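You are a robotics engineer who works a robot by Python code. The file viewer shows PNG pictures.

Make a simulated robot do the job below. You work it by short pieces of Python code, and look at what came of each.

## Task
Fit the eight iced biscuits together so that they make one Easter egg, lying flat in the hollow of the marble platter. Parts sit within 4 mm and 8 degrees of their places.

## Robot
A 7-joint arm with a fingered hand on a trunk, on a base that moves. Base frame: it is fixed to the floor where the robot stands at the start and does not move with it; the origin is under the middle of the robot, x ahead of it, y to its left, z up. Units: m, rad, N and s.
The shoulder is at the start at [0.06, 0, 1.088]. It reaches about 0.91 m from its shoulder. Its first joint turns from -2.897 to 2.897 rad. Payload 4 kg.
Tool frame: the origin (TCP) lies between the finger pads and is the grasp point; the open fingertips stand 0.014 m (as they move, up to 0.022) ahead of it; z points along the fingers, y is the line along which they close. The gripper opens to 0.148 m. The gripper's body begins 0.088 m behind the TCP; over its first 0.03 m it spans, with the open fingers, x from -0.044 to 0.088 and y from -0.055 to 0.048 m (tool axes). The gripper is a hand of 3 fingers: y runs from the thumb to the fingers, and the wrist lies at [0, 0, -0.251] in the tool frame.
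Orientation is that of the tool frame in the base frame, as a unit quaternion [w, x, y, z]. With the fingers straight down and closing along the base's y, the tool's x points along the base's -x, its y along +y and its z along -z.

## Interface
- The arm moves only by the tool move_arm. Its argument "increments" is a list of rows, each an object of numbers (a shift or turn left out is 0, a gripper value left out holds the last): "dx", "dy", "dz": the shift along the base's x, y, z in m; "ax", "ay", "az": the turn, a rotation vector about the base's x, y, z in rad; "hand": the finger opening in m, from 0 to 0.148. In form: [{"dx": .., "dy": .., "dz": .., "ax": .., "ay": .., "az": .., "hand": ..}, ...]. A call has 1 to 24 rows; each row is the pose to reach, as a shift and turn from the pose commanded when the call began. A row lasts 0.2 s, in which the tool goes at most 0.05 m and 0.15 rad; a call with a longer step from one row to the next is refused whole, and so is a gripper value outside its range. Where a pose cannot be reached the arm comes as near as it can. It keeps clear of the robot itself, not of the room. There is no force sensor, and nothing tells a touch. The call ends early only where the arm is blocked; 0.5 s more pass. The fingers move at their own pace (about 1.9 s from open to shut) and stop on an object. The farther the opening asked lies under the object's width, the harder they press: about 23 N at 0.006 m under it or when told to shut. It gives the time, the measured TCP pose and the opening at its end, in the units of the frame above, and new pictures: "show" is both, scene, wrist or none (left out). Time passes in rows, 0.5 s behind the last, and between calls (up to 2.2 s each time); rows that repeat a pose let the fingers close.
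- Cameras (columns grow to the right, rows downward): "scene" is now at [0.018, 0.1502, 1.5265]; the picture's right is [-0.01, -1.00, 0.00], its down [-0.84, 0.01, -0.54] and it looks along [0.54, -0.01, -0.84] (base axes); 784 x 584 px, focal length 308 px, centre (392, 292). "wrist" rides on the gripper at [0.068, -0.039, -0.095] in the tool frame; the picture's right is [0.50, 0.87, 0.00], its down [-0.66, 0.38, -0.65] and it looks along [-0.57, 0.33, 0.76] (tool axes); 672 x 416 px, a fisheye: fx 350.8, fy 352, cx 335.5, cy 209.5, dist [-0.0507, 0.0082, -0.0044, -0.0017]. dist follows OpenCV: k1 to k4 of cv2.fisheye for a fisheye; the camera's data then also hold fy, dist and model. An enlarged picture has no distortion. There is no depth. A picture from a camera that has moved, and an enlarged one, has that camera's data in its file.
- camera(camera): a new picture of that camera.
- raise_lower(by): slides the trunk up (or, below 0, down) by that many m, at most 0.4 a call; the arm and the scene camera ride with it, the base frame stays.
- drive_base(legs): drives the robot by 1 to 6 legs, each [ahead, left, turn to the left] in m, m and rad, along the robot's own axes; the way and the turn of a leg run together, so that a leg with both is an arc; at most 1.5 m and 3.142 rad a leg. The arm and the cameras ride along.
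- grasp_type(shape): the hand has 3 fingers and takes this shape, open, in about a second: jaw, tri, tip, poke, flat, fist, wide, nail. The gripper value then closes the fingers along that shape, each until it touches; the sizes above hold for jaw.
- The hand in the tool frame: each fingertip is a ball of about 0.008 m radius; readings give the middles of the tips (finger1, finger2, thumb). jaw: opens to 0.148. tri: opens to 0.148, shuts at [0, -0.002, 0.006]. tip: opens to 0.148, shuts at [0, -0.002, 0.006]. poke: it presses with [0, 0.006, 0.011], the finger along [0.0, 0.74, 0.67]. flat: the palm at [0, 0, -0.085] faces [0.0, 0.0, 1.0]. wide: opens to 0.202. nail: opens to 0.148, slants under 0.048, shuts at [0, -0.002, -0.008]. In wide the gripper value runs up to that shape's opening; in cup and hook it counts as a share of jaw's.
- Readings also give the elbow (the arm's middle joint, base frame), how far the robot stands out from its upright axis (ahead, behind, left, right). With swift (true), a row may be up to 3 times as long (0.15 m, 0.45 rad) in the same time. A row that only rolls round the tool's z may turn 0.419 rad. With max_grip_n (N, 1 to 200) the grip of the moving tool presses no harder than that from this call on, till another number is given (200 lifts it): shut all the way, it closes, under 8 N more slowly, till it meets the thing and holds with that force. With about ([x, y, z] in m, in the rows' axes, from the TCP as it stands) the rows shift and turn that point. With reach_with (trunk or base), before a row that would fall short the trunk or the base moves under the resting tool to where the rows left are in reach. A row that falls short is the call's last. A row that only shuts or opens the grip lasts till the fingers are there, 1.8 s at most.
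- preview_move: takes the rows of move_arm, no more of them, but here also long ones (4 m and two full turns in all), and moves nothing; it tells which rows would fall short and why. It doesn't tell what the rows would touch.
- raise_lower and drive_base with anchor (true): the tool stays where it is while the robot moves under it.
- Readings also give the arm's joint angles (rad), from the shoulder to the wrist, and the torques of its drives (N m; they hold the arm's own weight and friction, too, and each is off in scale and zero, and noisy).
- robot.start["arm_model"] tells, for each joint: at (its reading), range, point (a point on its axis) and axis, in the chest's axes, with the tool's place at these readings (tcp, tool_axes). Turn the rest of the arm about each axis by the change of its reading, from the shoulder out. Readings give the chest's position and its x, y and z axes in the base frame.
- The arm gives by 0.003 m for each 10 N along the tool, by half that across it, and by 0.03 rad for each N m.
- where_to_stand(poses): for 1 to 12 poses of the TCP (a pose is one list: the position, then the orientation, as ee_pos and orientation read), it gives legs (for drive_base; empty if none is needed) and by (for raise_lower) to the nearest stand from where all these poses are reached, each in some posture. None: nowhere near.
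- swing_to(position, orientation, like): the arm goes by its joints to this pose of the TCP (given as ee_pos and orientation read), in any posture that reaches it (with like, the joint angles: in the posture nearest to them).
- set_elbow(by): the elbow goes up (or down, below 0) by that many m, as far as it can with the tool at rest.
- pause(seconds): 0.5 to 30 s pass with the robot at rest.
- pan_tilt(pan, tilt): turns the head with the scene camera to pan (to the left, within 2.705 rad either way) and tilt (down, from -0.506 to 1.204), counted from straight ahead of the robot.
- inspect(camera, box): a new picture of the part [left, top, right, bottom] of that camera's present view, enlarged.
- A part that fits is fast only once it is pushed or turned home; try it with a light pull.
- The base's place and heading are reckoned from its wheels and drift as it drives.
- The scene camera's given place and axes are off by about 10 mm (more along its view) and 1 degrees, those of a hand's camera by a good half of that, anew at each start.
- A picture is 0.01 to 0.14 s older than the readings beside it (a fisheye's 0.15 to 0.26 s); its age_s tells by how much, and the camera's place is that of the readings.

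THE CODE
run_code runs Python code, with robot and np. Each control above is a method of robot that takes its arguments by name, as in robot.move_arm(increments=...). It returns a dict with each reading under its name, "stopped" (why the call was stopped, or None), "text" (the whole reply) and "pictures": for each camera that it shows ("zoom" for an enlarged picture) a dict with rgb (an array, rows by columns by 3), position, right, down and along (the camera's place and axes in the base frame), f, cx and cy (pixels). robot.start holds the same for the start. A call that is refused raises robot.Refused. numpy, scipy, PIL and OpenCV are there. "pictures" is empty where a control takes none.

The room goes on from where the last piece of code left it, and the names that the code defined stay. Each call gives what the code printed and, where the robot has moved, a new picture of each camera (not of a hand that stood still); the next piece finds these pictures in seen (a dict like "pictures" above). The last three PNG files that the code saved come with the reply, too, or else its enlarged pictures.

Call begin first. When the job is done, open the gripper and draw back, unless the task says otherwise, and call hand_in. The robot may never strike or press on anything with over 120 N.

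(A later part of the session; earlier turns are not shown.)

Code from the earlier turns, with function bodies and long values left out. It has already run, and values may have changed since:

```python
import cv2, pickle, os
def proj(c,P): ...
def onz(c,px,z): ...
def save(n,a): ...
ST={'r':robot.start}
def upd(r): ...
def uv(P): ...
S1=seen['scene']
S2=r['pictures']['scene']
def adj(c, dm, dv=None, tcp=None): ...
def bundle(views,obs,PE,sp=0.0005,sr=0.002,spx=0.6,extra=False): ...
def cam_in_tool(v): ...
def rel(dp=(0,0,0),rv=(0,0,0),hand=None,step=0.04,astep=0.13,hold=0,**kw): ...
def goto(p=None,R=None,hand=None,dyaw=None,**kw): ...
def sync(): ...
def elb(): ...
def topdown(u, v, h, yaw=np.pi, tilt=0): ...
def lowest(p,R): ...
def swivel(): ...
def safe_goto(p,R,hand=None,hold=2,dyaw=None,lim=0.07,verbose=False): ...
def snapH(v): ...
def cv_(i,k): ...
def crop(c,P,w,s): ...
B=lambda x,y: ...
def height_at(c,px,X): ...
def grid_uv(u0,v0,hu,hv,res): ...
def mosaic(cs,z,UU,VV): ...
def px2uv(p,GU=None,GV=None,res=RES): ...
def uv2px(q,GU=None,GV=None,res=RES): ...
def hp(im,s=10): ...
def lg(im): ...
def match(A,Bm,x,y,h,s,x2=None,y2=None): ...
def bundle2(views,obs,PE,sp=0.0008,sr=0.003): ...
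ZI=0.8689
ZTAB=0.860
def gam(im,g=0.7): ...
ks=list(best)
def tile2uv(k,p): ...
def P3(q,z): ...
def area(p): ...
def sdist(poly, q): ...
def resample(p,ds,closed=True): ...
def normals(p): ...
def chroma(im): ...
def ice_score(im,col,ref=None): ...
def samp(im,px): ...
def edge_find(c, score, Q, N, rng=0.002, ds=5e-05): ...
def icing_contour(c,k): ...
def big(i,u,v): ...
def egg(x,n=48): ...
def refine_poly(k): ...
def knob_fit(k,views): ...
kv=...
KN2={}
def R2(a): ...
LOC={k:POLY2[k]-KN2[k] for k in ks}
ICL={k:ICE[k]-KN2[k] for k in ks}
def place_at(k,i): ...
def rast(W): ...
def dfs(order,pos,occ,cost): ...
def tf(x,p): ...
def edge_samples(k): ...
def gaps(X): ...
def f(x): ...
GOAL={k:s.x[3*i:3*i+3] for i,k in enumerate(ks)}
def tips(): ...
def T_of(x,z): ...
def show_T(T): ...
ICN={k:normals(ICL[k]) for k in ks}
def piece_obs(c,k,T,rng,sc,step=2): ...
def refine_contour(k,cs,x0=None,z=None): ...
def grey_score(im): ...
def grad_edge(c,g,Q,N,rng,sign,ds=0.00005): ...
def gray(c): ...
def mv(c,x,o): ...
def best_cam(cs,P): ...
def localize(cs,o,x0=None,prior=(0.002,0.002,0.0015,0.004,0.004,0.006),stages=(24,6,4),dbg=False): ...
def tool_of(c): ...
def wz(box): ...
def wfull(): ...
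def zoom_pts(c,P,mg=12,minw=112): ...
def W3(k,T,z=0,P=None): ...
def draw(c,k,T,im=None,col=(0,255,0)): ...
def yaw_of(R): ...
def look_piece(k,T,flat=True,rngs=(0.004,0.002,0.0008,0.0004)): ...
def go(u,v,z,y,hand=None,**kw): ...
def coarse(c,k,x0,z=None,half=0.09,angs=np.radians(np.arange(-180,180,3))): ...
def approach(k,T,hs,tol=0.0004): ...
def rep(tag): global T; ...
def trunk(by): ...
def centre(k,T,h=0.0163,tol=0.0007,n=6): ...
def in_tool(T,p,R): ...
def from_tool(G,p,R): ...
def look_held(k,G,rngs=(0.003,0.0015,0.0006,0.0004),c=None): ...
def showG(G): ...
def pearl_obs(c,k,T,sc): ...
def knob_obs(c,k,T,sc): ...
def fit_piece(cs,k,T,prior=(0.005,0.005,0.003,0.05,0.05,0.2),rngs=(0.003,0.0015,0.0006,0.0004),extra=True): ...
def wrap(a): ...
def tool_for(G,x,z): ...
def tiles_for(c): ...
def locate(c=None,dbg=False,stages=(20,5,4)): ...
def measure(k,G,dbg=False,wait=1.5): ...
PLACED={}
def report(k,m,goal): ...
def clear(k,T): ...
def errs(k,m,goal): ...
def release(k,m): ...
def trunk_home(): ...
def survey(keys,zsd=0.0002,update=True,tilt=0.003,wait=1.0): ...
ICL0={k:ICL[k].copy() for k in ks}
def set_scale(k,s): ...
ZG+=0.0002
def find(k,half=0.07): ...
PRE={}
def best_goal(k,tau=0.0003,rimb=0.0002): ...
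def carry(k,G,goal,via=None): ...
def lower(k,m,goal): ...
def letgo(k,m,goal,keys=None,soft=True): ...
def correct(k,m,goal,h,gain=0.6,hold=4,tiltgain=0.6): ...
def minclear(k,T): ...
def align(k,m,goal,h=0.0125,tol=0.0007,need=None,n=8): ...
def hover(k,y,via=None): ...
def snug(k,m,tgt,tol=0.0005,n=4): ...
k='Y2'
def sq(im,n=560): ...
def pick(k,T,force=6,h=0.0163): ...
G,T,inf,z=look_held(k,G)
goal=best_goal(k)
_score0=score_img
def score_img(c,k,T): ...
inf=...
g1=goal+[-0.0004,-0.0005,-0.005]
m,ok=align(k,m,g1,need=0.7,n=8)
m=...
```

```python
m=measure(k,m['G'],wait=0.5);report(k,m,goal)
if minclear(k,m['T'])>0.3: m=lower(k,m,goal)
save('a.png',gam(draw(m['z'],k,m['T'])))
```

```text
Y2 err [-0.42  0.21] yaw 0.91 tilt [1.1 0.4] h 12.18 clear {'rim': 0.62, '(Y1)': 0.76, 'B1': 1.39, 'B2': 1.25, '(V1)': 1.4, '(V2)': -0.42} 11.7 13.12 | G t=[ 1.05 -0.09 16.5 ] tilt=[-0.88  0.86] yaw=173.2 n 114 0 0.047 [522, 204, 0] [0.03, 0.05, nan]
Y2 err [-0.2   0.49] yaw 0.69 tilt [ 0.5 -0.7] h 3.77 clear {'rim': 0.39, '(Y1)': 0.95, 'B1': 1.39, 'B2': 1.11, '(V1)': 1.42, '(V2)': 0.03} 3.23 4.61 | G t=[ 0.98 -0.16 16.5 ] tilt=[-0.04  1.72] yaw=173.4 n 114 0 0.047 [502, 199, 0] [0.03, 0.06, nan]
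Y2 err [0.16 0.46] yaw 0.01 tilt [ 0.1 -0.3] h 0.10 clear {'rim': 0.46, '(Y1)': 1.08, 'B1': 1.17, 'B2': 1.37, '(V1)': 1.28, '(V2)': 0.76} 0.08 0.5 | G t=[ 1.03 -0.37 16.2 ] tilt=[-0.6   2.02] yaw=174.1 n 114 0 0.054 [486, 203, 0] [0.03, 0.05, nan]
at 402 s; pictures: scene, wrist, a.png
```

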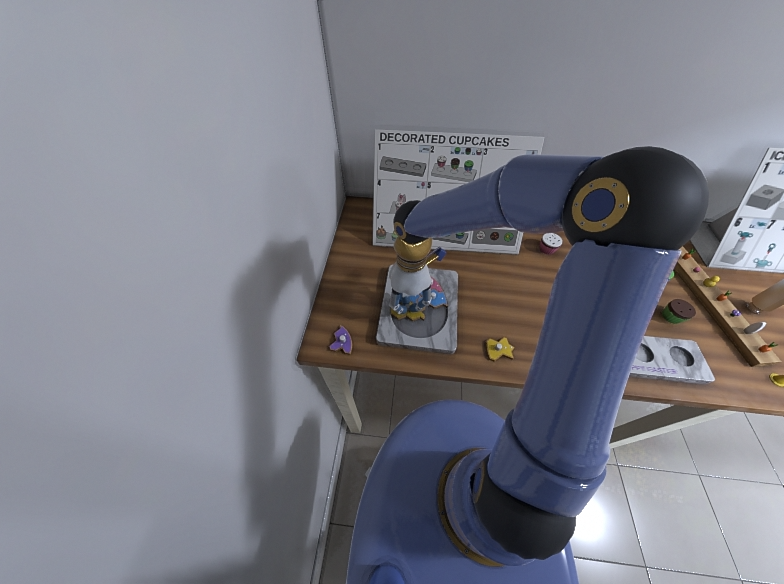

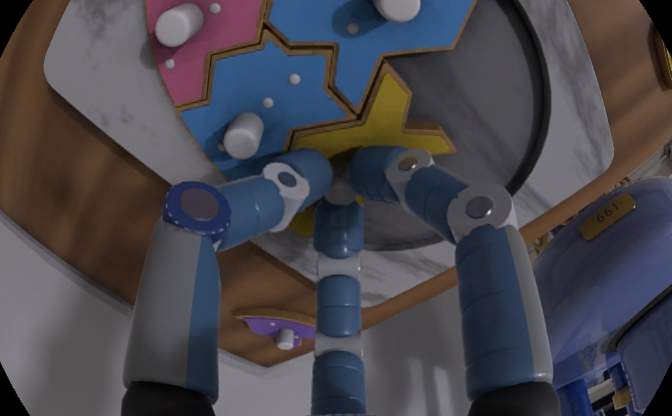

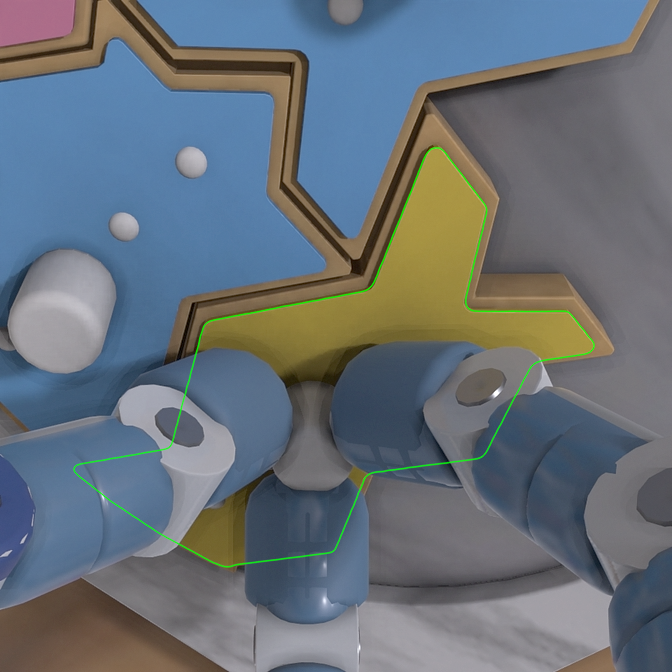

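```python
tgt=goal+[0.0009,0.0002,-0.003]
m,ok=snug(k,m,tgt,n=3);print(ok)
e,ey,tl,hh=errs(k,m,tgt)
if np.linalg.norm(e)<0.0008 and hh<0.001:
    ims=letgo(k,m,goal);save('a.png',cv2.resize(np.hstack(ims),None,fx=0.6,fy=0.6,interpolation=cv2.INTER_AREA))
else: save('a.png',gam(draw(m['z'],k,m['T'])))
```

```text
Y2 err [-0.04  0.24] yaw -0.21 tilt [0.3 0.1] h 0.36 clear {'rim': 0.59, '(Y1)': 0.74, 'B1': 0.63, 'B2': 1.09, '(V1)': 1.61, '(V2)': 1.49} 0.4 0.73 | G t=[ 1.07 -0.35 16.22] tilt=[-0.84  1.74] yaw=174.4 n 115 0 0.068 [492, 200, 0] [0.03, 0.06, nan]
True
c=(-0.1,-0.1) r=20.0 z=[6.  6.6 6.4] w=22.5
expected [1.06 0.84 0.18]
loc [690, 244, 0] [0.03, 0.07, nan] [0.04, nan]
B1 err [0.63 0.78] yaw -0.06 h -0.25 tilt [-0.  -0.1] {'rim': 0.27, 'B2': 0.82, 'P2': 0.48, 'Y2': 0.66} frac 1.0 3 0.032 [0.01 0.02 0.06 0.45]
Y2 err [0.85 0.9 ] yaw 0.10 h -0.23 tilt [-0.6 -0.3] {'rim': 0.45, '(Y1)': 0.91, 'B1': 0.73, 'B2': 1.17, '(V1)': 1.43, '(V2)': 1.37} frac 0.9 2 0.062 [0.02 0.02 0.07 0.48]
at 411 s; pictures: scene, wrist, a.png
```

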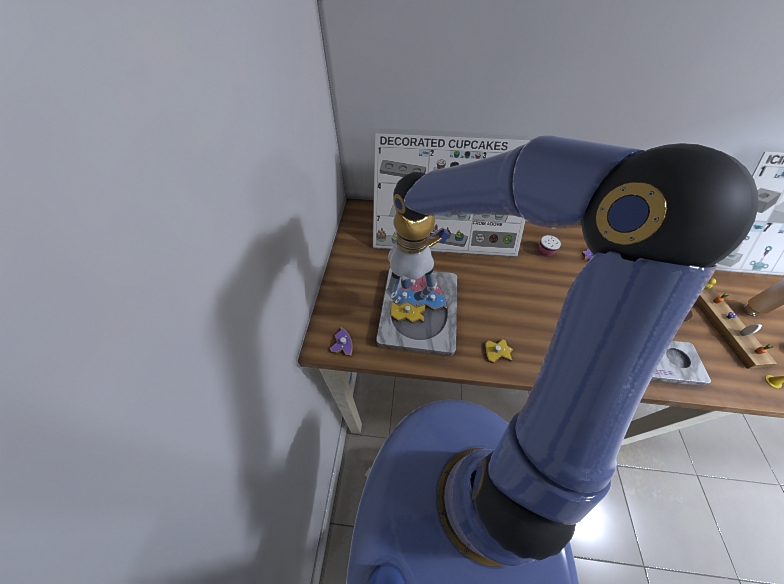

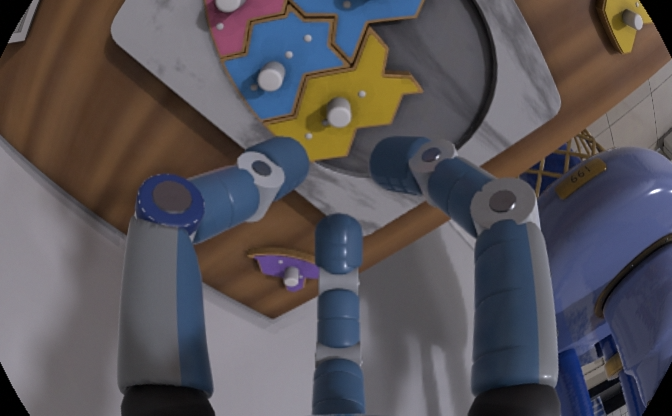

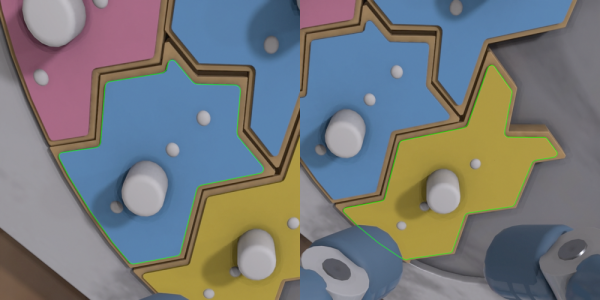

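```python
k='Y1'
go(0.62,0.2,0.97,0.0,hold=0)
T,z=hover(k,-1.9,via=(0.58,0.12))
G,T,z2=pick(k,T)
def jitter(k,G,n=5):
    for i in range(n):
        upd(robot.pause(seconds=0.7));G,T,inf,z=look_held(k,G,rngs=(0.0015,0.0006,0.0004));print('   ',showG(G),inf['rms'],tips())
    return G
G=jitter(k,G)
save('a.png',np.hstack([sq(gam(draw(PRE[k][0],k,PRE[k][1]))),sq(gam(draw(z2,k,T)))]))
```

```text
Y1 found [ 0.5412  0.0877  0.8682 -0.0012  0.0004  0.0002] moved [-0.  -0.3] -0.1 score 0.74 0.97 0.062
Y1 found [ 0.5414  0.0866  0.8693  0.0005 -0.0021  0.0001] moved [ 0.2 -1.2] 0.1 score 0.48 0.8 0.061
[0.327 0.123 1.415] [0.258, 0.15, 0.079, 2.361, -0.017, 0.637, 0.18]
  need [ 1.98  0.35 -9.04] n 124 0.063
  need [-0.96 -0.6  -1.63] n 113 0.066
  need [-1.08  0.35 -1.59] n 113 0.063
  need [-0.01 -0.57 -0.34] n 111 0.073
before G t=[-0.54  0.26 16.64] tilt=[ 0.53 -1.08] yaw=70.8
c=(0.4,0.2) r=12.1 z=[5.7 6.6 6.2] w=9.2
shut   G t=[-0.66  0.32 16.61] tilt=[-0.17 -2.53] yaw=69.8 {'n': 90, 'pearls': 0, 'frac': 0.48, 'rms': 0.045, 'sd': array([0.06, 0.11, 0.21, 3.03, 2.32, 2.08]), 'knob': (8, -0.11), 'pres': None}
lifted G t=[ 0.56  0.16 14.8 ] tilt=[ 0.3  -0.95] yaw=69.1 {'n': 99, 'pearls': 0, 'frac': 0.53, 'rms': 0.046, 'sd': array([0.04, 0.07, 0.13, 1.9 , 1.69, 1.29]), 'knob': (8, 0.15), 'pres': None} c=(0.4,0.2) r=12.1 z=[5.7 6.6 6.2] w=8.8
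    G t=[ 0.51  0.15 14.89] tilt=[ 0.29 -0.97] yaw=69.1 0.043 c=(0.4,0.2) r=12.1 z=[5.7 6.6 6.2] w=8.8
    G t=[ 0.55  0.13 14.83] tilt=[ 0.29 -0.88] yaw=69.2 0.044 c=(0.9,0.5) r=12.4 z=[6.3 6.6 6.2] w=8.7
    G t=[ 0.37  0.11 14.95] tilt=[-0.09  0.07] yaw=70.8 0.056 c=(0.9,0.5) r=12.4 z=[6.3 6.6 6.2] w=8.7
    G t=[ 0.37  0.1  14.94] tilt=[-0.09  0.11] yaw=70.9 0.039 c=(0.9,0.5) r=12.4 z=[6.3 6.6 6.2] w=8.7
    G t=[ 0.36  0.11 14.97] tilt=[-0.07  0.1 ] yaw=70.9 0.042 c=(0.9,0.5) r=12.4 z=[6.3 6.6 6.2] w=8.7
at 436 s; pictures: scene, wrist, a.png
```

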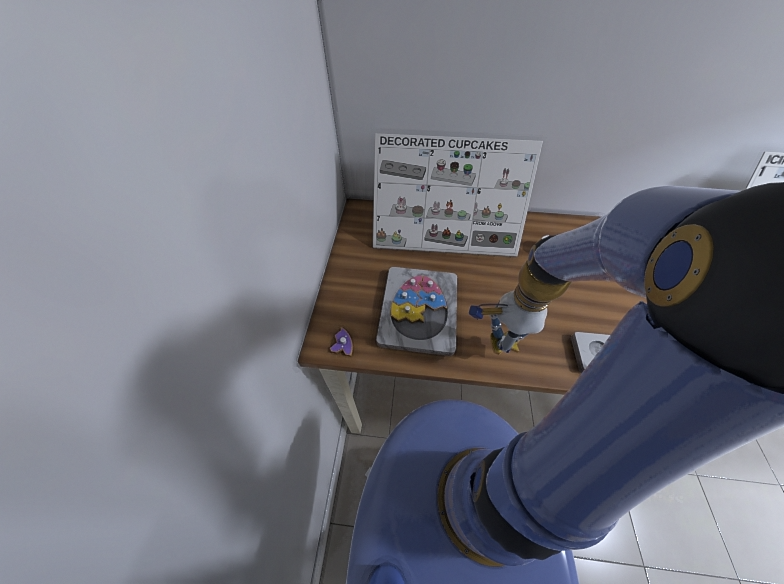

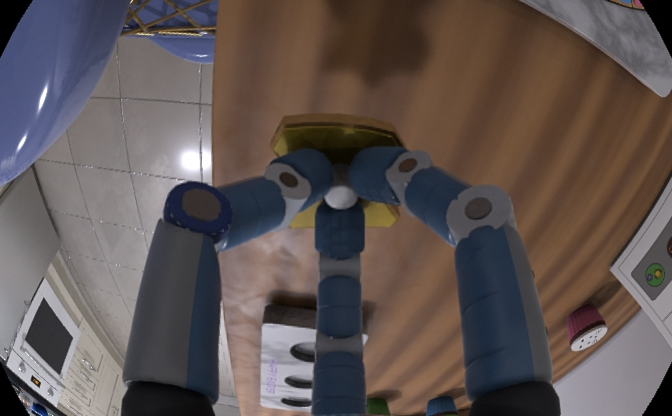

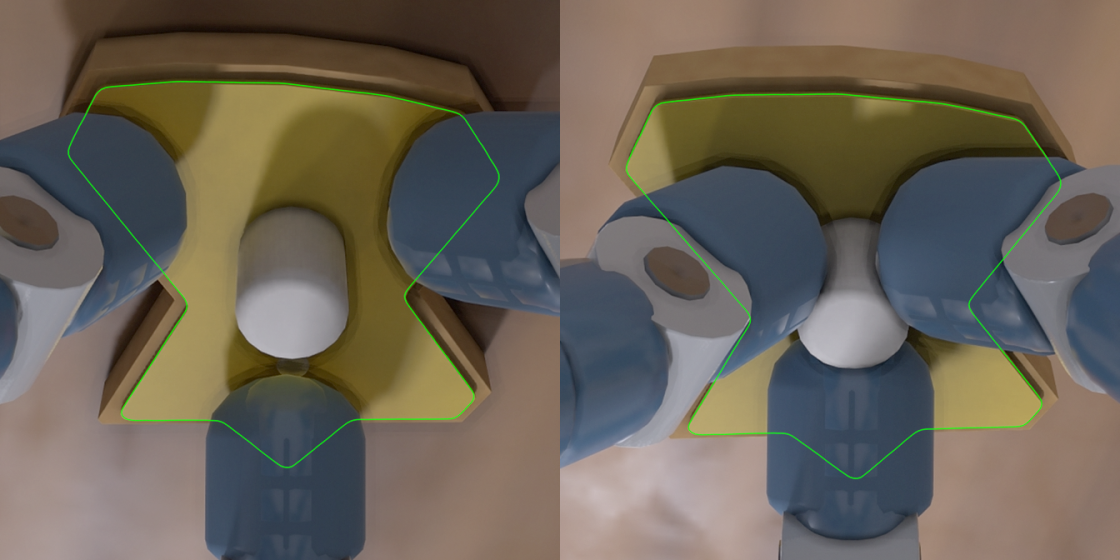

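```python
goal=best_goal(k)
m=carry(k,G,goal)
g1=goal+[-0.0002,0,0]
m,ok=align(k,m,g1,need=0.6,tol=0.0009,n=8);print(ok)
if ok: m=lower(k,m,g1)
save('a.png',gam(draw(m['z'],k,m['T'])))
```

```text
goal Y1 [0.62 0.07 0.06] {'rim': 1.31, 'B2': 1.34, '(V1)': 1.59, 'Y2': 1.32} min gap of all 0.79
yaw -1.9 -> 1.0095407395951193
[0.387 0.122 1.392] [0.248, 0.367, 0.538, 2.117, -0.279, 0.724, -2.094]
Y1 err [-2.25 -0.34] yaw 0.76 tilt [ 0.1 -1.1] h 21.83 clear {'rim': 0.53, 'B2': 3.12, '(V1)': -0.92, 'Y2': -0.45} 21.53 22.8 | G t=[ 0.29  0.07 14.83] tilt=[ 0.71 -0.77] yaw=70.2 n 99 0 0.043 [618, 159, 89] [0.05, 0.1, 0.18]
Y1 err [-0.45  1.29] yaw 0.27 tilt [ 0.2 -1.1] h 13.22 clear {'rim': 2.59, 'B2': 1.51, '(V1)': 0.34, 'Y2': -0.18} 12.88 14.21 | G t=[ 0.28  0.08 14.84] tilt=[ 0.73 -0.81] yaw=70.2 n 99 0 0.047 [610, 161, 89] [0.04, 0.1, 0.19]
Y1 err [-0.28 -0.11] yaw -1.30 tilt [1.  1.1] h 12.84 clear {'rim': 0.79, 'B2': 1.08, '(V1)': 0.73, 'Y2': 1.61} 12.0 13.79 | G t=[ 0.33 -0.1  14.94] tilt=[-1.61 -0.35] yaw=71.8 n 84 0 0.026 [596, 163, 89] [0.04, 0.09, 0.18]
Y1 err [0.47 0.53] yaw 0.42 tilt [-0.3  0.1] h 12.84 clear {'rim': 1.93, 'B2': 1.02, '(V1)': 1.51, 'Y2': 0.93} 12.86 13.21 | G t=[ 0.35 -0.12 14.99] tilt=[-0.92 -0.1 ] yaw=71.3 n 90 0 0.024 [610, 163, 89] [0.04, 0.1, 0.18]
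True
Y1 err [0.37 0.3 ] yaw 2.73 tilt [-0.4 -0.2] h 4.00 clear {'rim': 1.37, 'B2': 0.2, '(V1)': 0.3, 'Y2': -0.16} 3.97 4.5 | G t=[ 0.75 -0.15 15.1 ] tilt=[-0.64 -0.15] yaw=69.0 n 95 0 0.043 [594, 164, 89] [0.04, 0.1, 0.16]
Y1 err [0.53 0.54] yaw 1.26 tilt [-0.6 -0.2] h 0.30 clear {'rim': 1.89, 'B2': 0.59, '(V1)': 1.43, 'Y2': 0.53} 0.18 0.88 | G t=[ 0.57 -0.15 15.11] tilt=[-0.57  0.03] yaw=70.5 n 97 0 0.059 [612, 164, 89] [0.04, 0.1, 0.16]
at 458 s; pictures: scene, wrist, a.png
```

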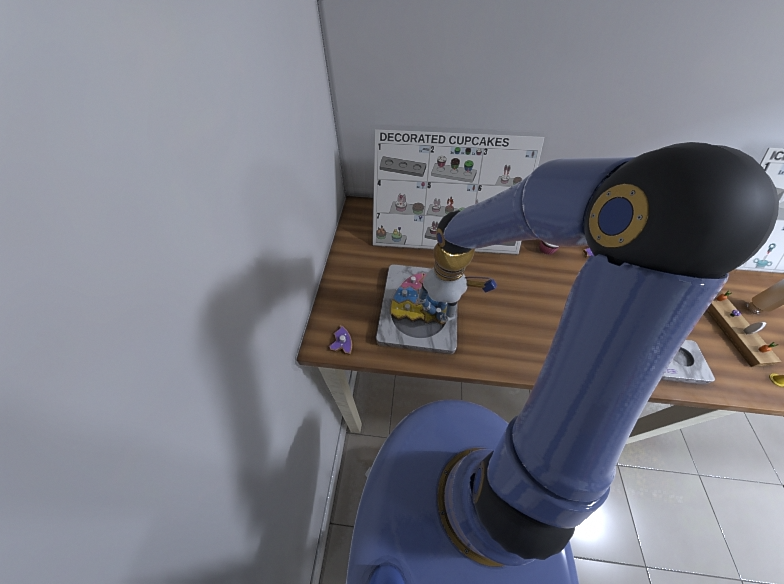

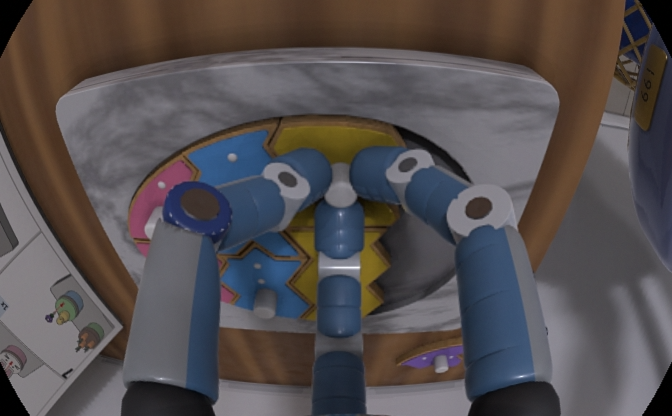

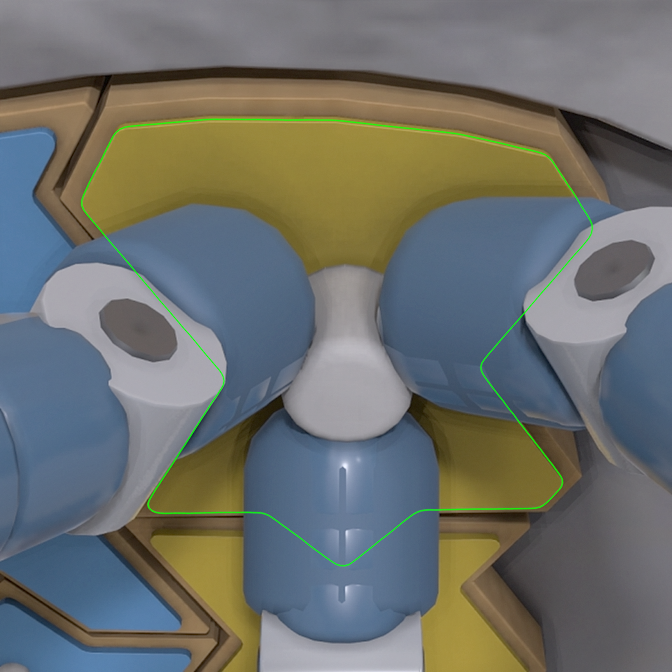

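```python
tgt=goal+[0.0005,0.0002,0]
m,ok=snug(k,m,tgt,n=3);print(ok)
e,ey,tl,hh=errs(k,m,tgt)
if np.linalg.norm(e)<0.0008 and hh<0.001:
    ims=letgo(k,m,goal);save('a.png',cv2.resize(np.hstack(ims),None,fx=0.5,fy=0.5,interpolation=cv2.INTER_AREA))
else: save('a.png',gam(draw(m['z'],k,m['T'])))
```

```text
Y1 err [-0.15  0.5 ] yaw 0.47 tilt [-0.4 -0.3] h -0.18 clear {'rim': 2.12, 'B2': 0.83, '(V1)': 1.48, 'Y2': 0.84} -0.26 0.39 | G t=[ 0.52 -0.1  15.19] tilt=[-0.51 -0.23] yaw=70.4 n 97 0 0.042 [604, 165, 89] [0.04, 0.1, 0.14]
Y1 err [-0.16  0.45] yaw 0.42 tilt [-0.4 -0.3] h -0.13 clear {'rim': 2.06, 'B2': 0.89, '(V1)': 1.51, 'Y2': 0.9} -0.19 0.43 | G t=[ 0.55 -0.11 15.13] tilt=[-0.54 -0.22] yaw=70.5 n 97 0 0.045 [596, 166, 89] [0.04, 0.1, 0.15]
True
c=(0.5,-0.1) r=20.1 z=[5.  7.1 6.2] w=21.9
expected [0.9  0.67 0.48]
loc [652, 170, 89] [0.05, 0.11, 0.2] [-0.03, -0.04]
P1 err [0.67 0.37] yaw -0.14 h 0.29 tilt [-0.  -0.1] {'rim': 0.15, 'B2': 0.36, 'P2': 1.48} frac 0.78 1 0.046 [0.07 0.03 0.11 0.48]
P2 err [0.09 1.07] yaw 0.34 h -0.00 tilt [ 0. -0.] {'rim': 0.54, 'P1': 1.32, 'B1': 0.39, 'B2': 0.32} frac 0.07 0 0.012 [0.29 0.18 0.2  9.34]
B1 err [0.64 0.89] yaw 0.03 h -0.23 tilt [ 0.1 -0.1] {'rim': 0.14, 'B2': 0.94, 'P2': 0.59, 'Y2': 0.88} frac 0.43 1 0.028 [0.06 0.1  0.12 0.72]
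B2 err [1.24 0.47] yaw -0.24 h -0.09 tilt [ 0.1 -0.1] {'rim': 1.23, 'Y1': 1.03, 'P1': 0.59, 'B1': 0.81, 'P2': 0.51, 'Y2': 1.22} frac 0.56 1 0.046 [0.04 0.03 0.09 0.76]
Y2 err [0.61 1.87] yaw -0.16 h -1.01 tilt [-0.  -0.5] {'rim': -0.63, 'Y1': 1.81, 'B1': 0.57, 'B2': 1.14, '(V1)': 0.42, '(V2)': 0.4} frac 0.69 1 0.075 [0.03 0.07 0.08 0.42]
Y1 err [0.92 0.26] yaw 2.24 h -0.20 tilt [ 0. -0.] {'rim': 1.42, 'B2': 0.46, '(V1)': 0.67, 'Y2': 1.26} frac 0.94 2 0.102 [0.02 0.03 0.08 0.61]
at 470 s; pictures: scene, wrist, a.png
```

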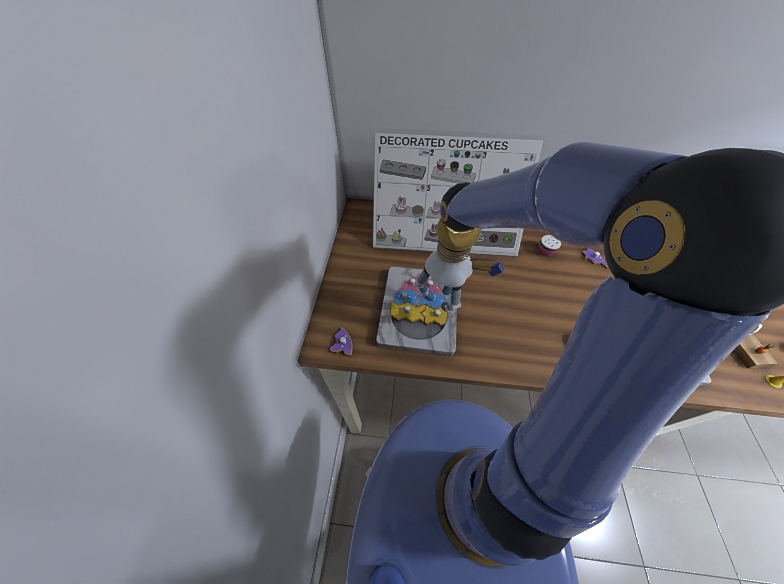

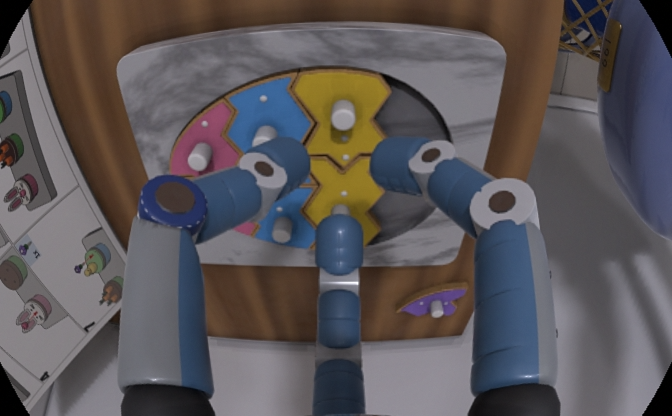

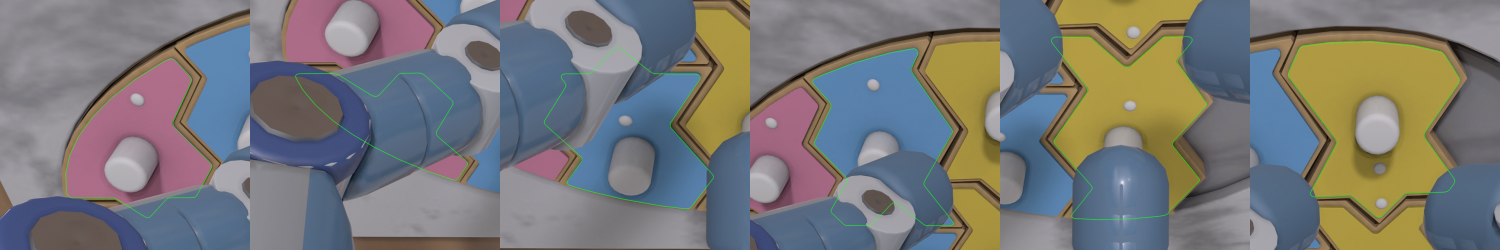

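```python
PLACED['Y2']=GOAL['Y2']+[0.00085,0.0009,0.002];PLACED['Y1']=GOAL['Y1']+[0.0009,0.0003,0.039]
go(0.655,0.272,0.975,-0.52)
ims,cs,zs=survey(['Y1','Y2','B1','B2'],zsd=0.00003,tilt=0.001)
for j in PLACED: PLACED[j][2]=GOAL[j][2]+wrap(PLACED[j][2]-GOAL[j][2])
a,b=grid_uv(0.60,0.274,0.07,0.08,0.00016);im=gam(mosaic(cs,ZG-0.0009,a,b)[0])
for j in ks:
    cv2.polylines(im,[(uv2px(tf(PLACED.get(j,GOAL[j]),LOC[j]),a,b,0.00016)*16).round().astype(np.int32)],True,(0,255,0) if j in PLACED else (255,0,0),1,cv2.LINE_AA,4)
save('a.png',im)
g=best_goal('V1')
```

```text
loc [568, 235, 0] [0.03, 0.12, nan] [-0.0, nan]
Y1 err [1.08 0.22] yaw 2.18 h -0.04 tilt [ 0. -0.] {'rim': 1.41, 'B2': 0.36, '(V1)': 0.82, 'Y2': 0.46} frac 1.0 2 0.081 [0.01 0.01 0.03 0.42]
Y2 err [0.81 1.02] yaw -0.08 h -0.03 tilt [ 0.1 -0.1] {'rim': 0.3, 'Y1': 0.69, 'B1': 0.86, 'B2': 1.38, '(V1)': 1.12, '(V2)': 1.09} frac 1.0 3 0.112 [0.01 0.01 0.03 0.37]
B1 err [0.8  0.75] yaw -0.07 h -0.03 tilt [0.1 0. ] {'rim': 0.25, 'B2': 0.9, 'P2': 0.32, 'Y2': 0.95} frac 0.82 3 0.032 [0.02 0.01 0.03 0.53]
B2 err [1.48 0.49] yaw -0.32 h 0.01 tilt [0.1 0.1] {'rim': 1.12, 'Y1': 0.52, 'P1': 0.34, 'B1': 0.71, 'P2': 0.28, 'Y2': 1.46} frac 0.93 2 0.047 [0.01 0.01 0.03 0.4 ]
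goal V1 [-0.04 -0.38  0.15] {'rim': 0.8, 'Y1': 1.03, 'Y2': 1.29, '(V2)': 1.39} min gap of all 0.85
at 475 s; pictures: scene, wrist, a.png
```

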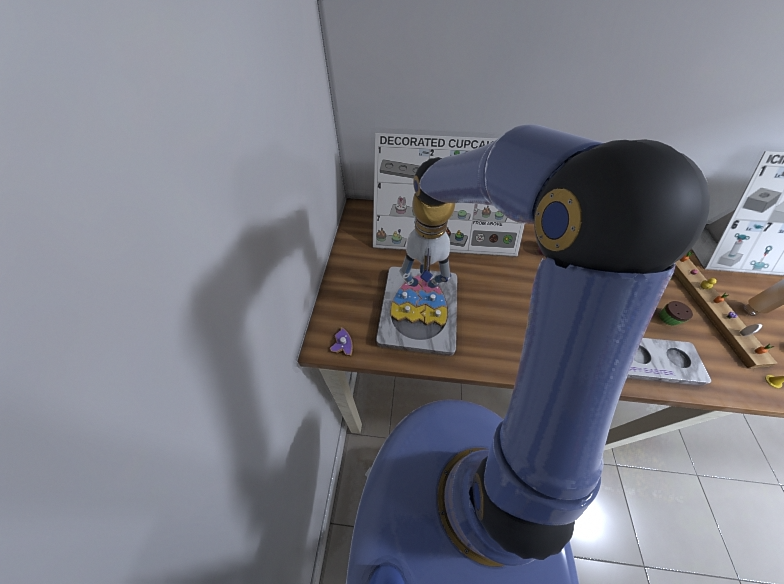

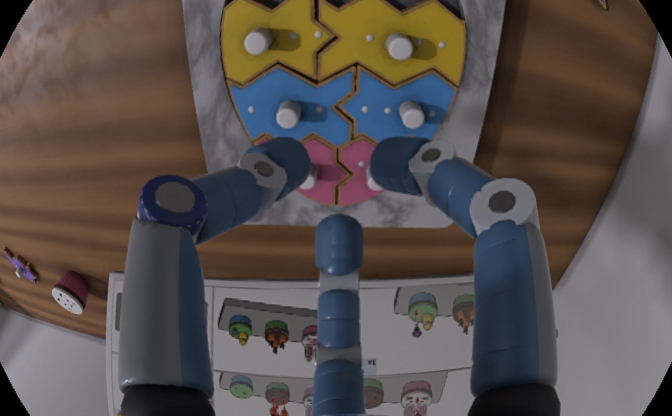

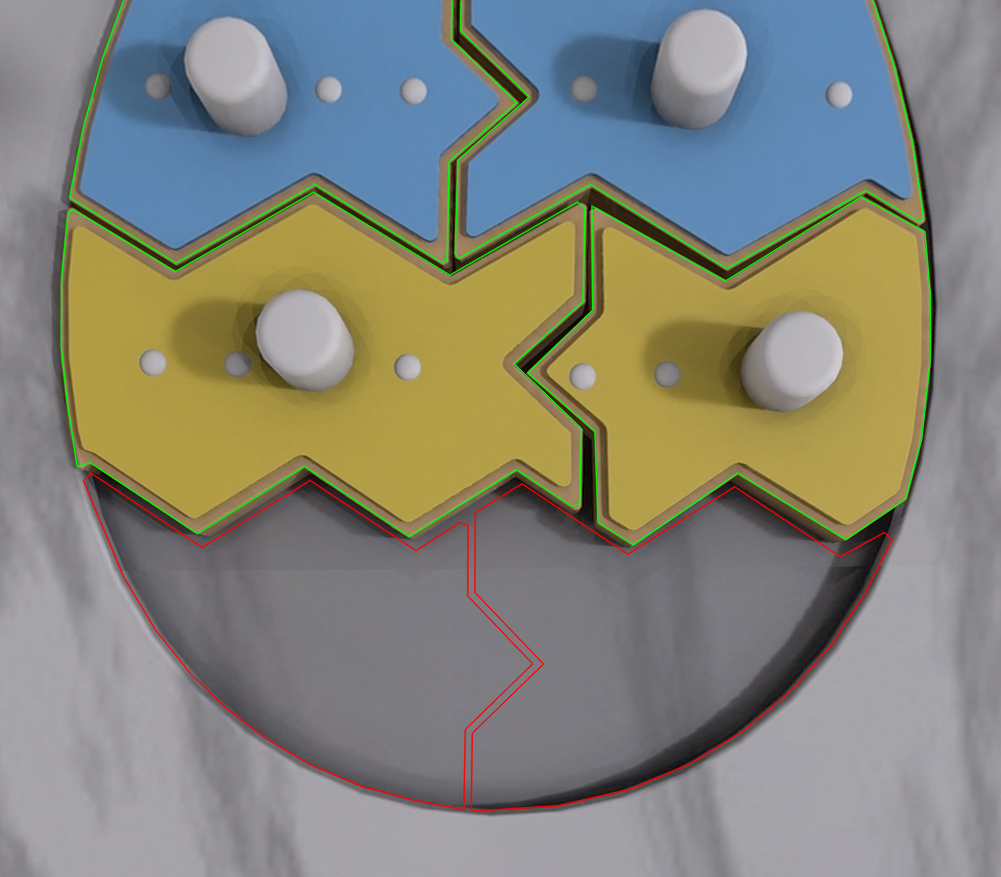

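```python
k='V1'
go(0.57,0.36,0.97,1.2,hold=0);print(elb(),ST['r']['joint angles'])
T,z=hover(k,1.2)
G,T,z2=pick(k,T)
save('a.png',np.hstack([sq(gam(draw(PRE[k][0],k,PRE[k][1]))),sq(gam(draw(z2,k,T)))]))
```

```text
[0.376 0.167 1.393] [0.01, 0.33, 0.693, 2.014, -0.278, 0.88, -1.925]
V1 found [ 0.5213  0.4454  0.8687  0.0013 -0.0024 -0.0033] moved [ 2.4 -0. ] 0.1 score 0.84 1.0 0.018
V1 found [ 0.5201  0.4457  0.8709  0.0002 -0.0014 -0.0016] moved [-1.3  0.4] -0.1 score 0.73 0.75 0.019
[0.404 0.21  1.373] [-0.272, 0.471, 0.665, 1.988, -0.403, 0.81, -1.587]
  need [ -1.12  -1.08 -11.28] n 107 0.018
  need [-0.82  0.97  1.46] n 94 0.035
  need [-0.05 -0.7   0.36] n 101 0.033
  need [-0.   -0.66  0.23] n 101 0.033
before G t=[ 0.66 -0.13 16.07] tilt=[ 0.16 -0.24] yaw=-111.3
c=(0.7,1.4) r=12.2 z=[6.  6.5 6.6] w=7.8
shut   G t=[ 0.34  1.16 15.16] tilt=[ 0.87 -0.16] yaw=-111.1 {'n': 73, 'pearls': 0, 'frac': 0.39, 'rms': 0.015, 'sd': array([0.06, 0.25, 0.39, 4.87, 3.36, 2.76]), 'knob': (11, -0.04), 'pres': None}
lifted G t=[ 0.62  1.15 15.08] tilt=[ 0.22 -0.73] yaw=-112.4 {'n': 74, 'pearls': 0, 'frac': 0.4, 'rms': 0.016, 'sd': array([0.06, 0.24, 0.38, 4.79, 3.14, 2.61]), 'knob': (11, -0.07), 'pres': None} c=(0.5,1.8) r=12.6 z=[5.5 5.9 6.6] w=7.8
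at 493 s; pictures: scene, wrist, a.png
```

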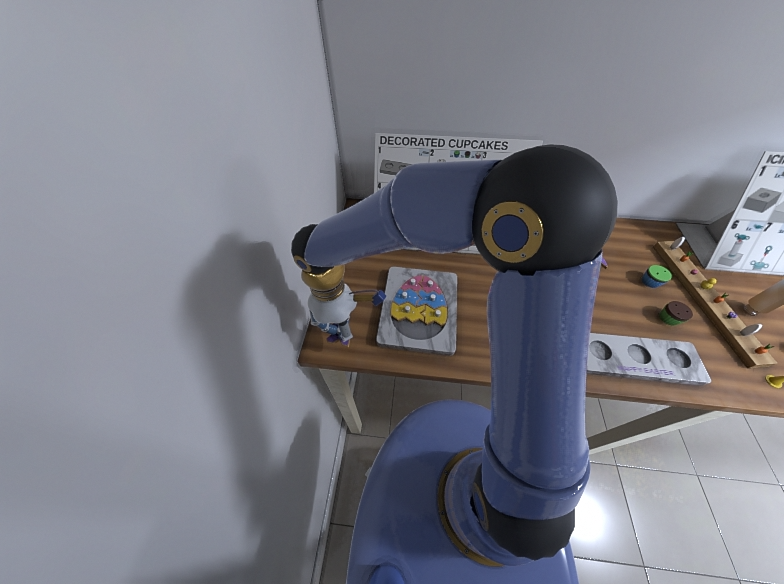

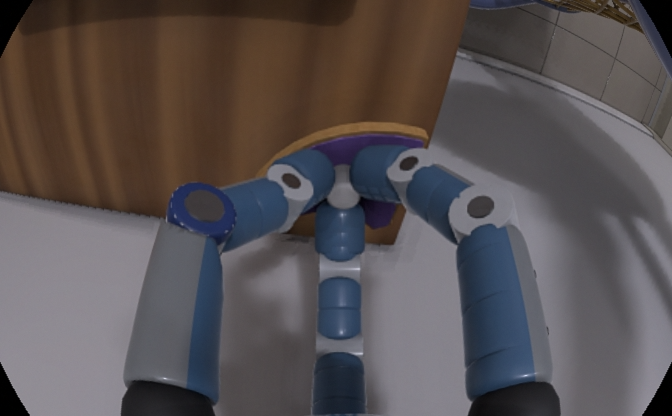

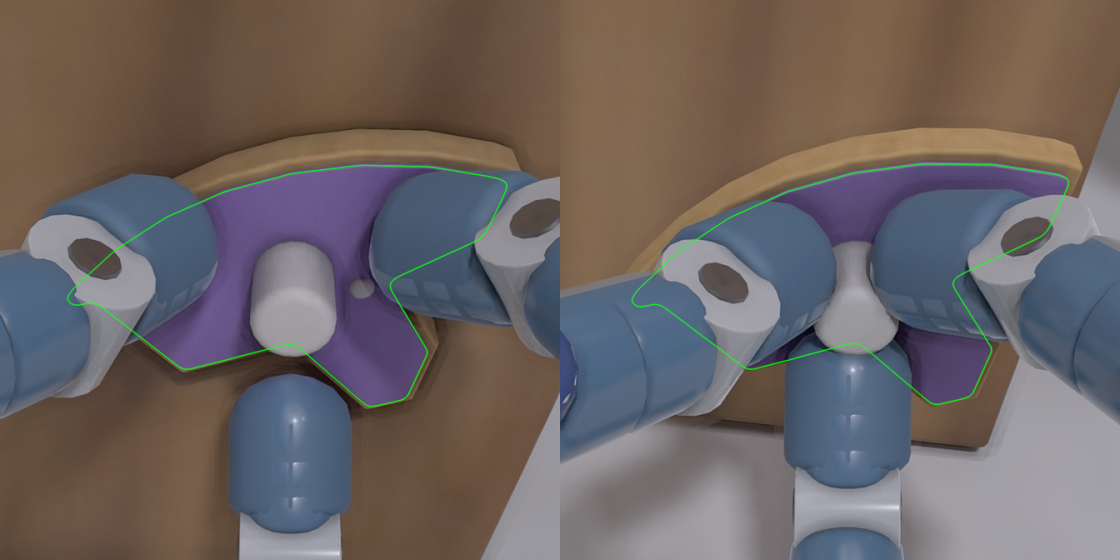

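```python
goal=best_goal(k,rimb=0.0)
m=carry(k,G,goal,via=(0.55,0.36))
m,ok=align(k,m,goal,need=0.5,tol=0.0009,n=8);print(ok,m['inf'],m['li'])
if ok: m=lower(k,m,goal)
save('a.png',gam(draw(m['z'],k,m['T'])))
```

```text
goal V1 [ 0.08 -0.36  0.17] {'rim': 0.9, 'Y1': 0.92, 'Y2': 1.21, '(V2)': 1.45} min gap of all 0.74
yaw 1.2 -> -0.30353781553798265
[0.356 0.153 1.404] [0.03, 0.251, 0.377, 2.239, -0.148, 0.679, -0.799]
V1 err [-2.02  2.03] yaw -0.11 tilt [-0.7  0.1] h 21.49 clear {'rim': -1.25, 'Y1': 1.55, 'Y2': 3.09, '(V2)': -1.36} 21.3 22.04 | G t=[ 0.58  1.31 14.78] tilt=[ 0.86 -0.28] yaw=-112.4 n 74 0 0.028 [472, 152, 71] [0.04, 0.1, 0.14]
V1 err [0.61 0.02] yaw -1.10 tilt [0.5 0.2] h 12.04 clear {'rim': 0.69, 'Y1': 0.51, 'Y2': 0.12, '(V2)': 0.47} 11.92 12.42 | G t=[ 0.4   1.63 15.28] tilt=[-0.27  0.13] yaw=-111.4 n 70 0 0.024 [440, 145, 68] [0.04, 0.11, 0.16]
V1 err [-0.01  0.18] yaw -0.83 tilt [0.8 0.2] h 12.41 clear {'rim': 0.72, 'Y1': 0.92, 'Y2': 0.87, '(V2)': 0.93} 12.15 12.91 | G t=[ 0.39  1.71 15.41] tilt=[-0.56  0.23] yaw=-111.2 n 70 0 0.026 [436, 147, 68] [0.04, 0.11, 0.15]
True {'n': 70, 'pearls': 0, 'frac': 0.37, 'rms': 0.026, 'sd': array([0.26, 0.09, 0.43, 2.93, 5.08, 2.85]), 'knob': (9, -0.23), 'pres': None} {'n': [436, 147, 68], 'med': [0.04, 0.11, 0.15], 'bias': [-0.09, 0.09], 'sd': array([0.02, 0.02, 0.02, 0.13, 0.13, 0.08])}
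V1 err [-0.02  0.29] yaw -0.12 tilt [0.6 0.2] h 4.00 clear {'rim': 0.9, 'Y1': 0.8, 'Y2': 1.32, '(V2)': 1.19} 3.84 4.42 | G t=[ 0.42  1.69 15.42] tilt=[-0.36  0.17] yaw=-111.9 n 71 0 0.024 [408, 142, 65] [0.04, 0.17, 0.16]
V1 err [0.07 0.46] yaw 0.05 tilt [ 0.1 -0. ] h -0.03 clear {'rim': 0.9, 'Y1': 0.61, 'Y2': 1.43, '(V2)': 0.97} 0.12 0.21 | G t=[ 0.46  1.7  15.22] tilt=[ 0.07 -0.25] yaw=-112.1 n 71 0 0.026 [402, 141, 63] [0.05, 0.17, 0.16]
at 510 s; pictures: scene, wrist, a.png
```

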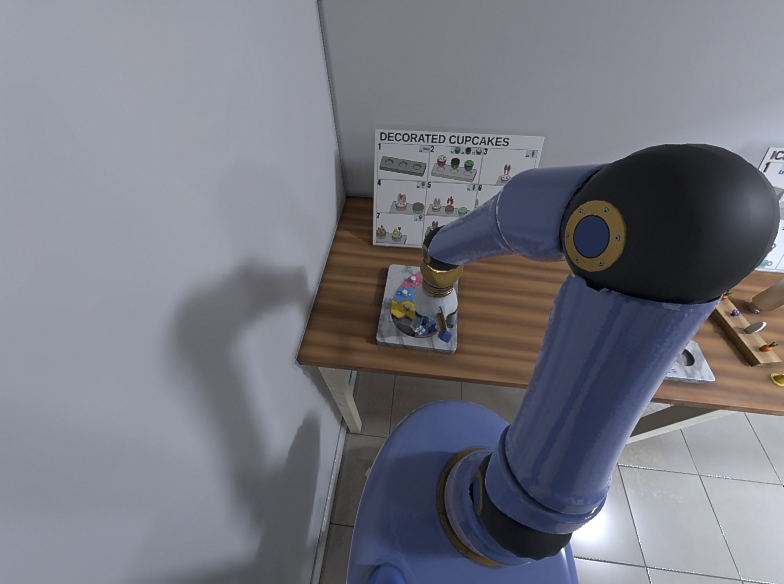

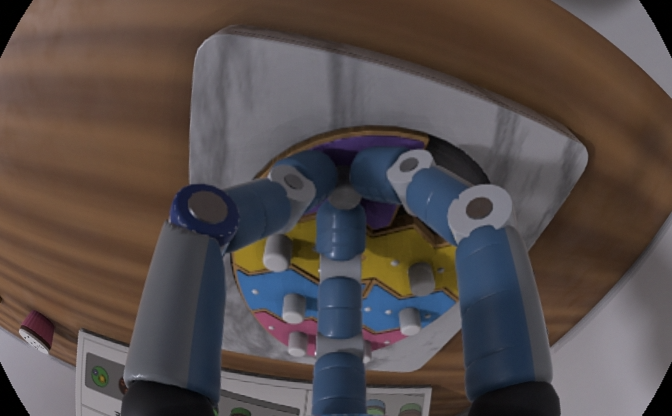

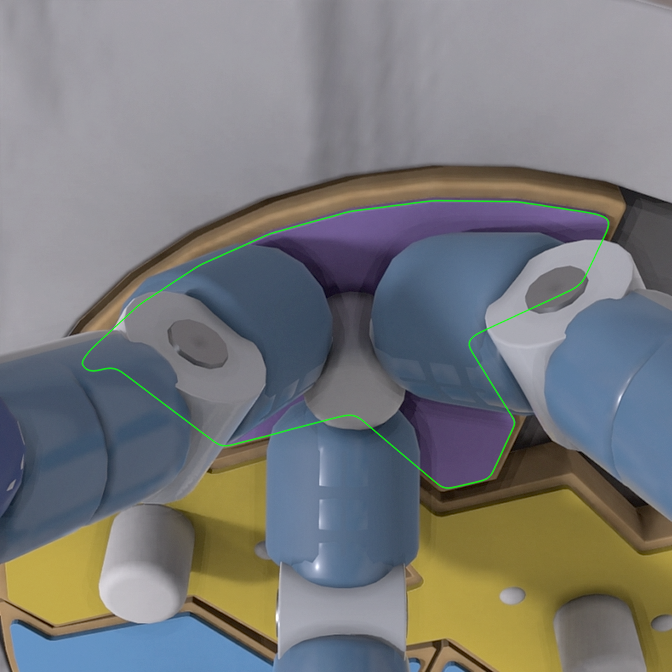

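```python
tgt=goal+[0.0002,-0.0008,0];print(clear(k,T_of(tgt,ZG)))
m,ok=snug(k,m,tgt,n=4);print(ok)
e,ey,tl,hh=errs(k,m,tgt)
if np.linalg.norm(e)<0.0008 and hh<0.001:
    ims=letgo(k,m,goal,keys=['V1']);ims,cs,zs=survey(['V1','Y1','Y2'],zsd=0.00003,tilt=0.001,wait=0.5);save('a.png',cv2.resize(np.hstack(ims),None,fx=0.8,fy=0.8,interpolation=cv2.INTER_AREA))
else: save('a.png',gam(draw(m['z'],k,m['T'])))
```

```text
({'rim': 0.37, 'Y1': 0.78, 'Y2': 0.6, '(V2)': 1.89}, np.float64(0.2), np.float64(0.2))
V1 err [ 0.08 -0.13] yaw 0.59 tilt [-0.3 -0.5] h 0.74 clear {'rim': 0.62, 'Y1': 0.83, 'Y2': 0.73, '(V2)': 2.06} 0.68 1.28 | G t=[ 0.55  1.59 15.08] tilt=[ 0.25 -0.77] yaw=-112.6 n 74 0 0.025 [418, 143, 62] [0.04, 0.19, 0.23]
True
c=(-0.2,0.2) r=19.9 z=[6.5 6.  6.2] w=24.3
expected [ 0.32 -1.37  0.76]
loc [600, 200, 71] [0.04, 0.14, 0.15] [-0.03, 0.15]
V1 err [ 0.48 -1.6 ] yaw 1.35 h -0.19 tilt [ 0.3 -0. ] {'rim': 0.71, 'Y1': 0.79, 'Y2': 0.74, '(V2)': 2.08} frac 0.94 2 0.03 [0.03 0.02 0.08 0.97]
loc [602, 195, 71] [0.05, 0.13, 0.15] [-0.01, 0.15]
V1 err [ 0.41 -1.61] yaw 1.32 h -0.05 tilt [0.2 0. ] {'rim': 0.66, 'Y1': 0.82, 'Y2': 0.77, '(V2)': 2.06} frac 0.94 2 0.044 [0.01 0.01 0.03 0.58]
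Y1 err [1.22 0.11] yaw 2.06 h -0.01 tilt [0.1 0. ] {'rim': 1.33, 'B2': 0.55, 'V1': 0.97, 'Y2': 0.69} frac 0.56 2 0.117 [0.03 0.02 0.03 0.75]
Y2 err [0.91 1.  ] yaw 0.26 h 0.03 tilt [ 0.  -0.2] {'rim': 0.38, 'Y1': 0.44, 'B1': 0.83, 'B2': 1.25, 'V1': 0.86, '(V2)': 1.25} frac 0.6 0 0.067 [0.03 0.01 0.03 0.51]
at 519 s; pictures: scene, wrist, a.png
```

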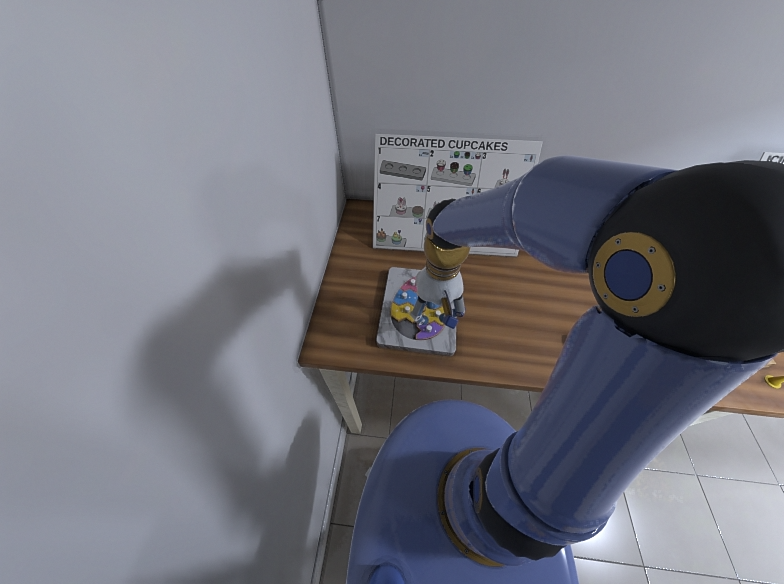

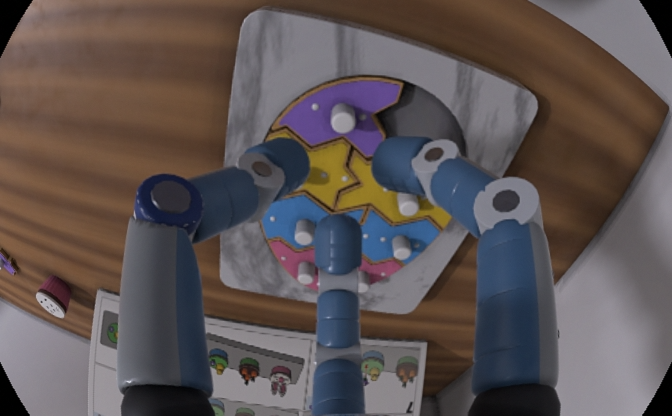

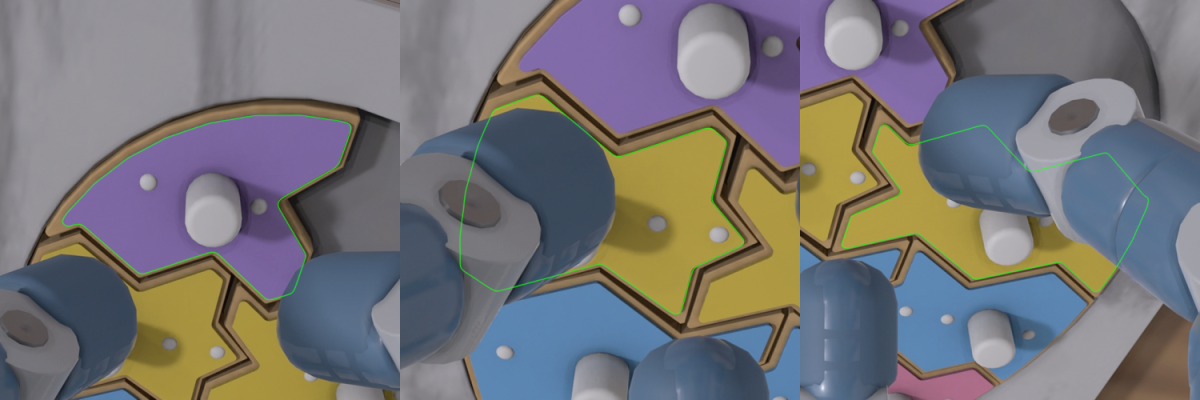

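```python
for j in PLACED: PLACED[j][2]=GOAL[j][2]+wrap(PLACED[j][2]-GOAL[j][2])
print('leg foot',uv(onz(S1,[(556,430),(560,418),(575,428)],0.0)),uv(onz(S2,[(565,455),(568,445),(583,453)],0.0)))
c=cv_(10,'full');print('edge',uv(onz(c,[(100,316),(240,347),(430,347),(600,312)],ZTAB)))
go(0.55,0.1,1.02,-2.0,hold=0);go(0.52,-0.05,1.02,-3.66)
c=wfull();save('a.png',wz([100,0,572,416])['rgb'])
print(elb(),ST['r']['stands out'])
```

```text
leg foot [[ 0.4857 -0.4349]
 [ 0.5421 -0.4595]
 [ 0.5087 -0.5218]] [[ 0.4934 -0.438 ]
 [ 0.5364 -0.4598]
 [ 0.5107 -0.5191]]
edge [[ 0.4778  0.306 ]
 [ 0.468   0.1491]
 [ 0.4703 -0.0184]
 [ 0.4817 -0.227 ]]
[0.284 0.116 1.422] [0.442, 0.332, 0.335, 0.313]
at 528 s; pictures: scene, wrist, a.png
```

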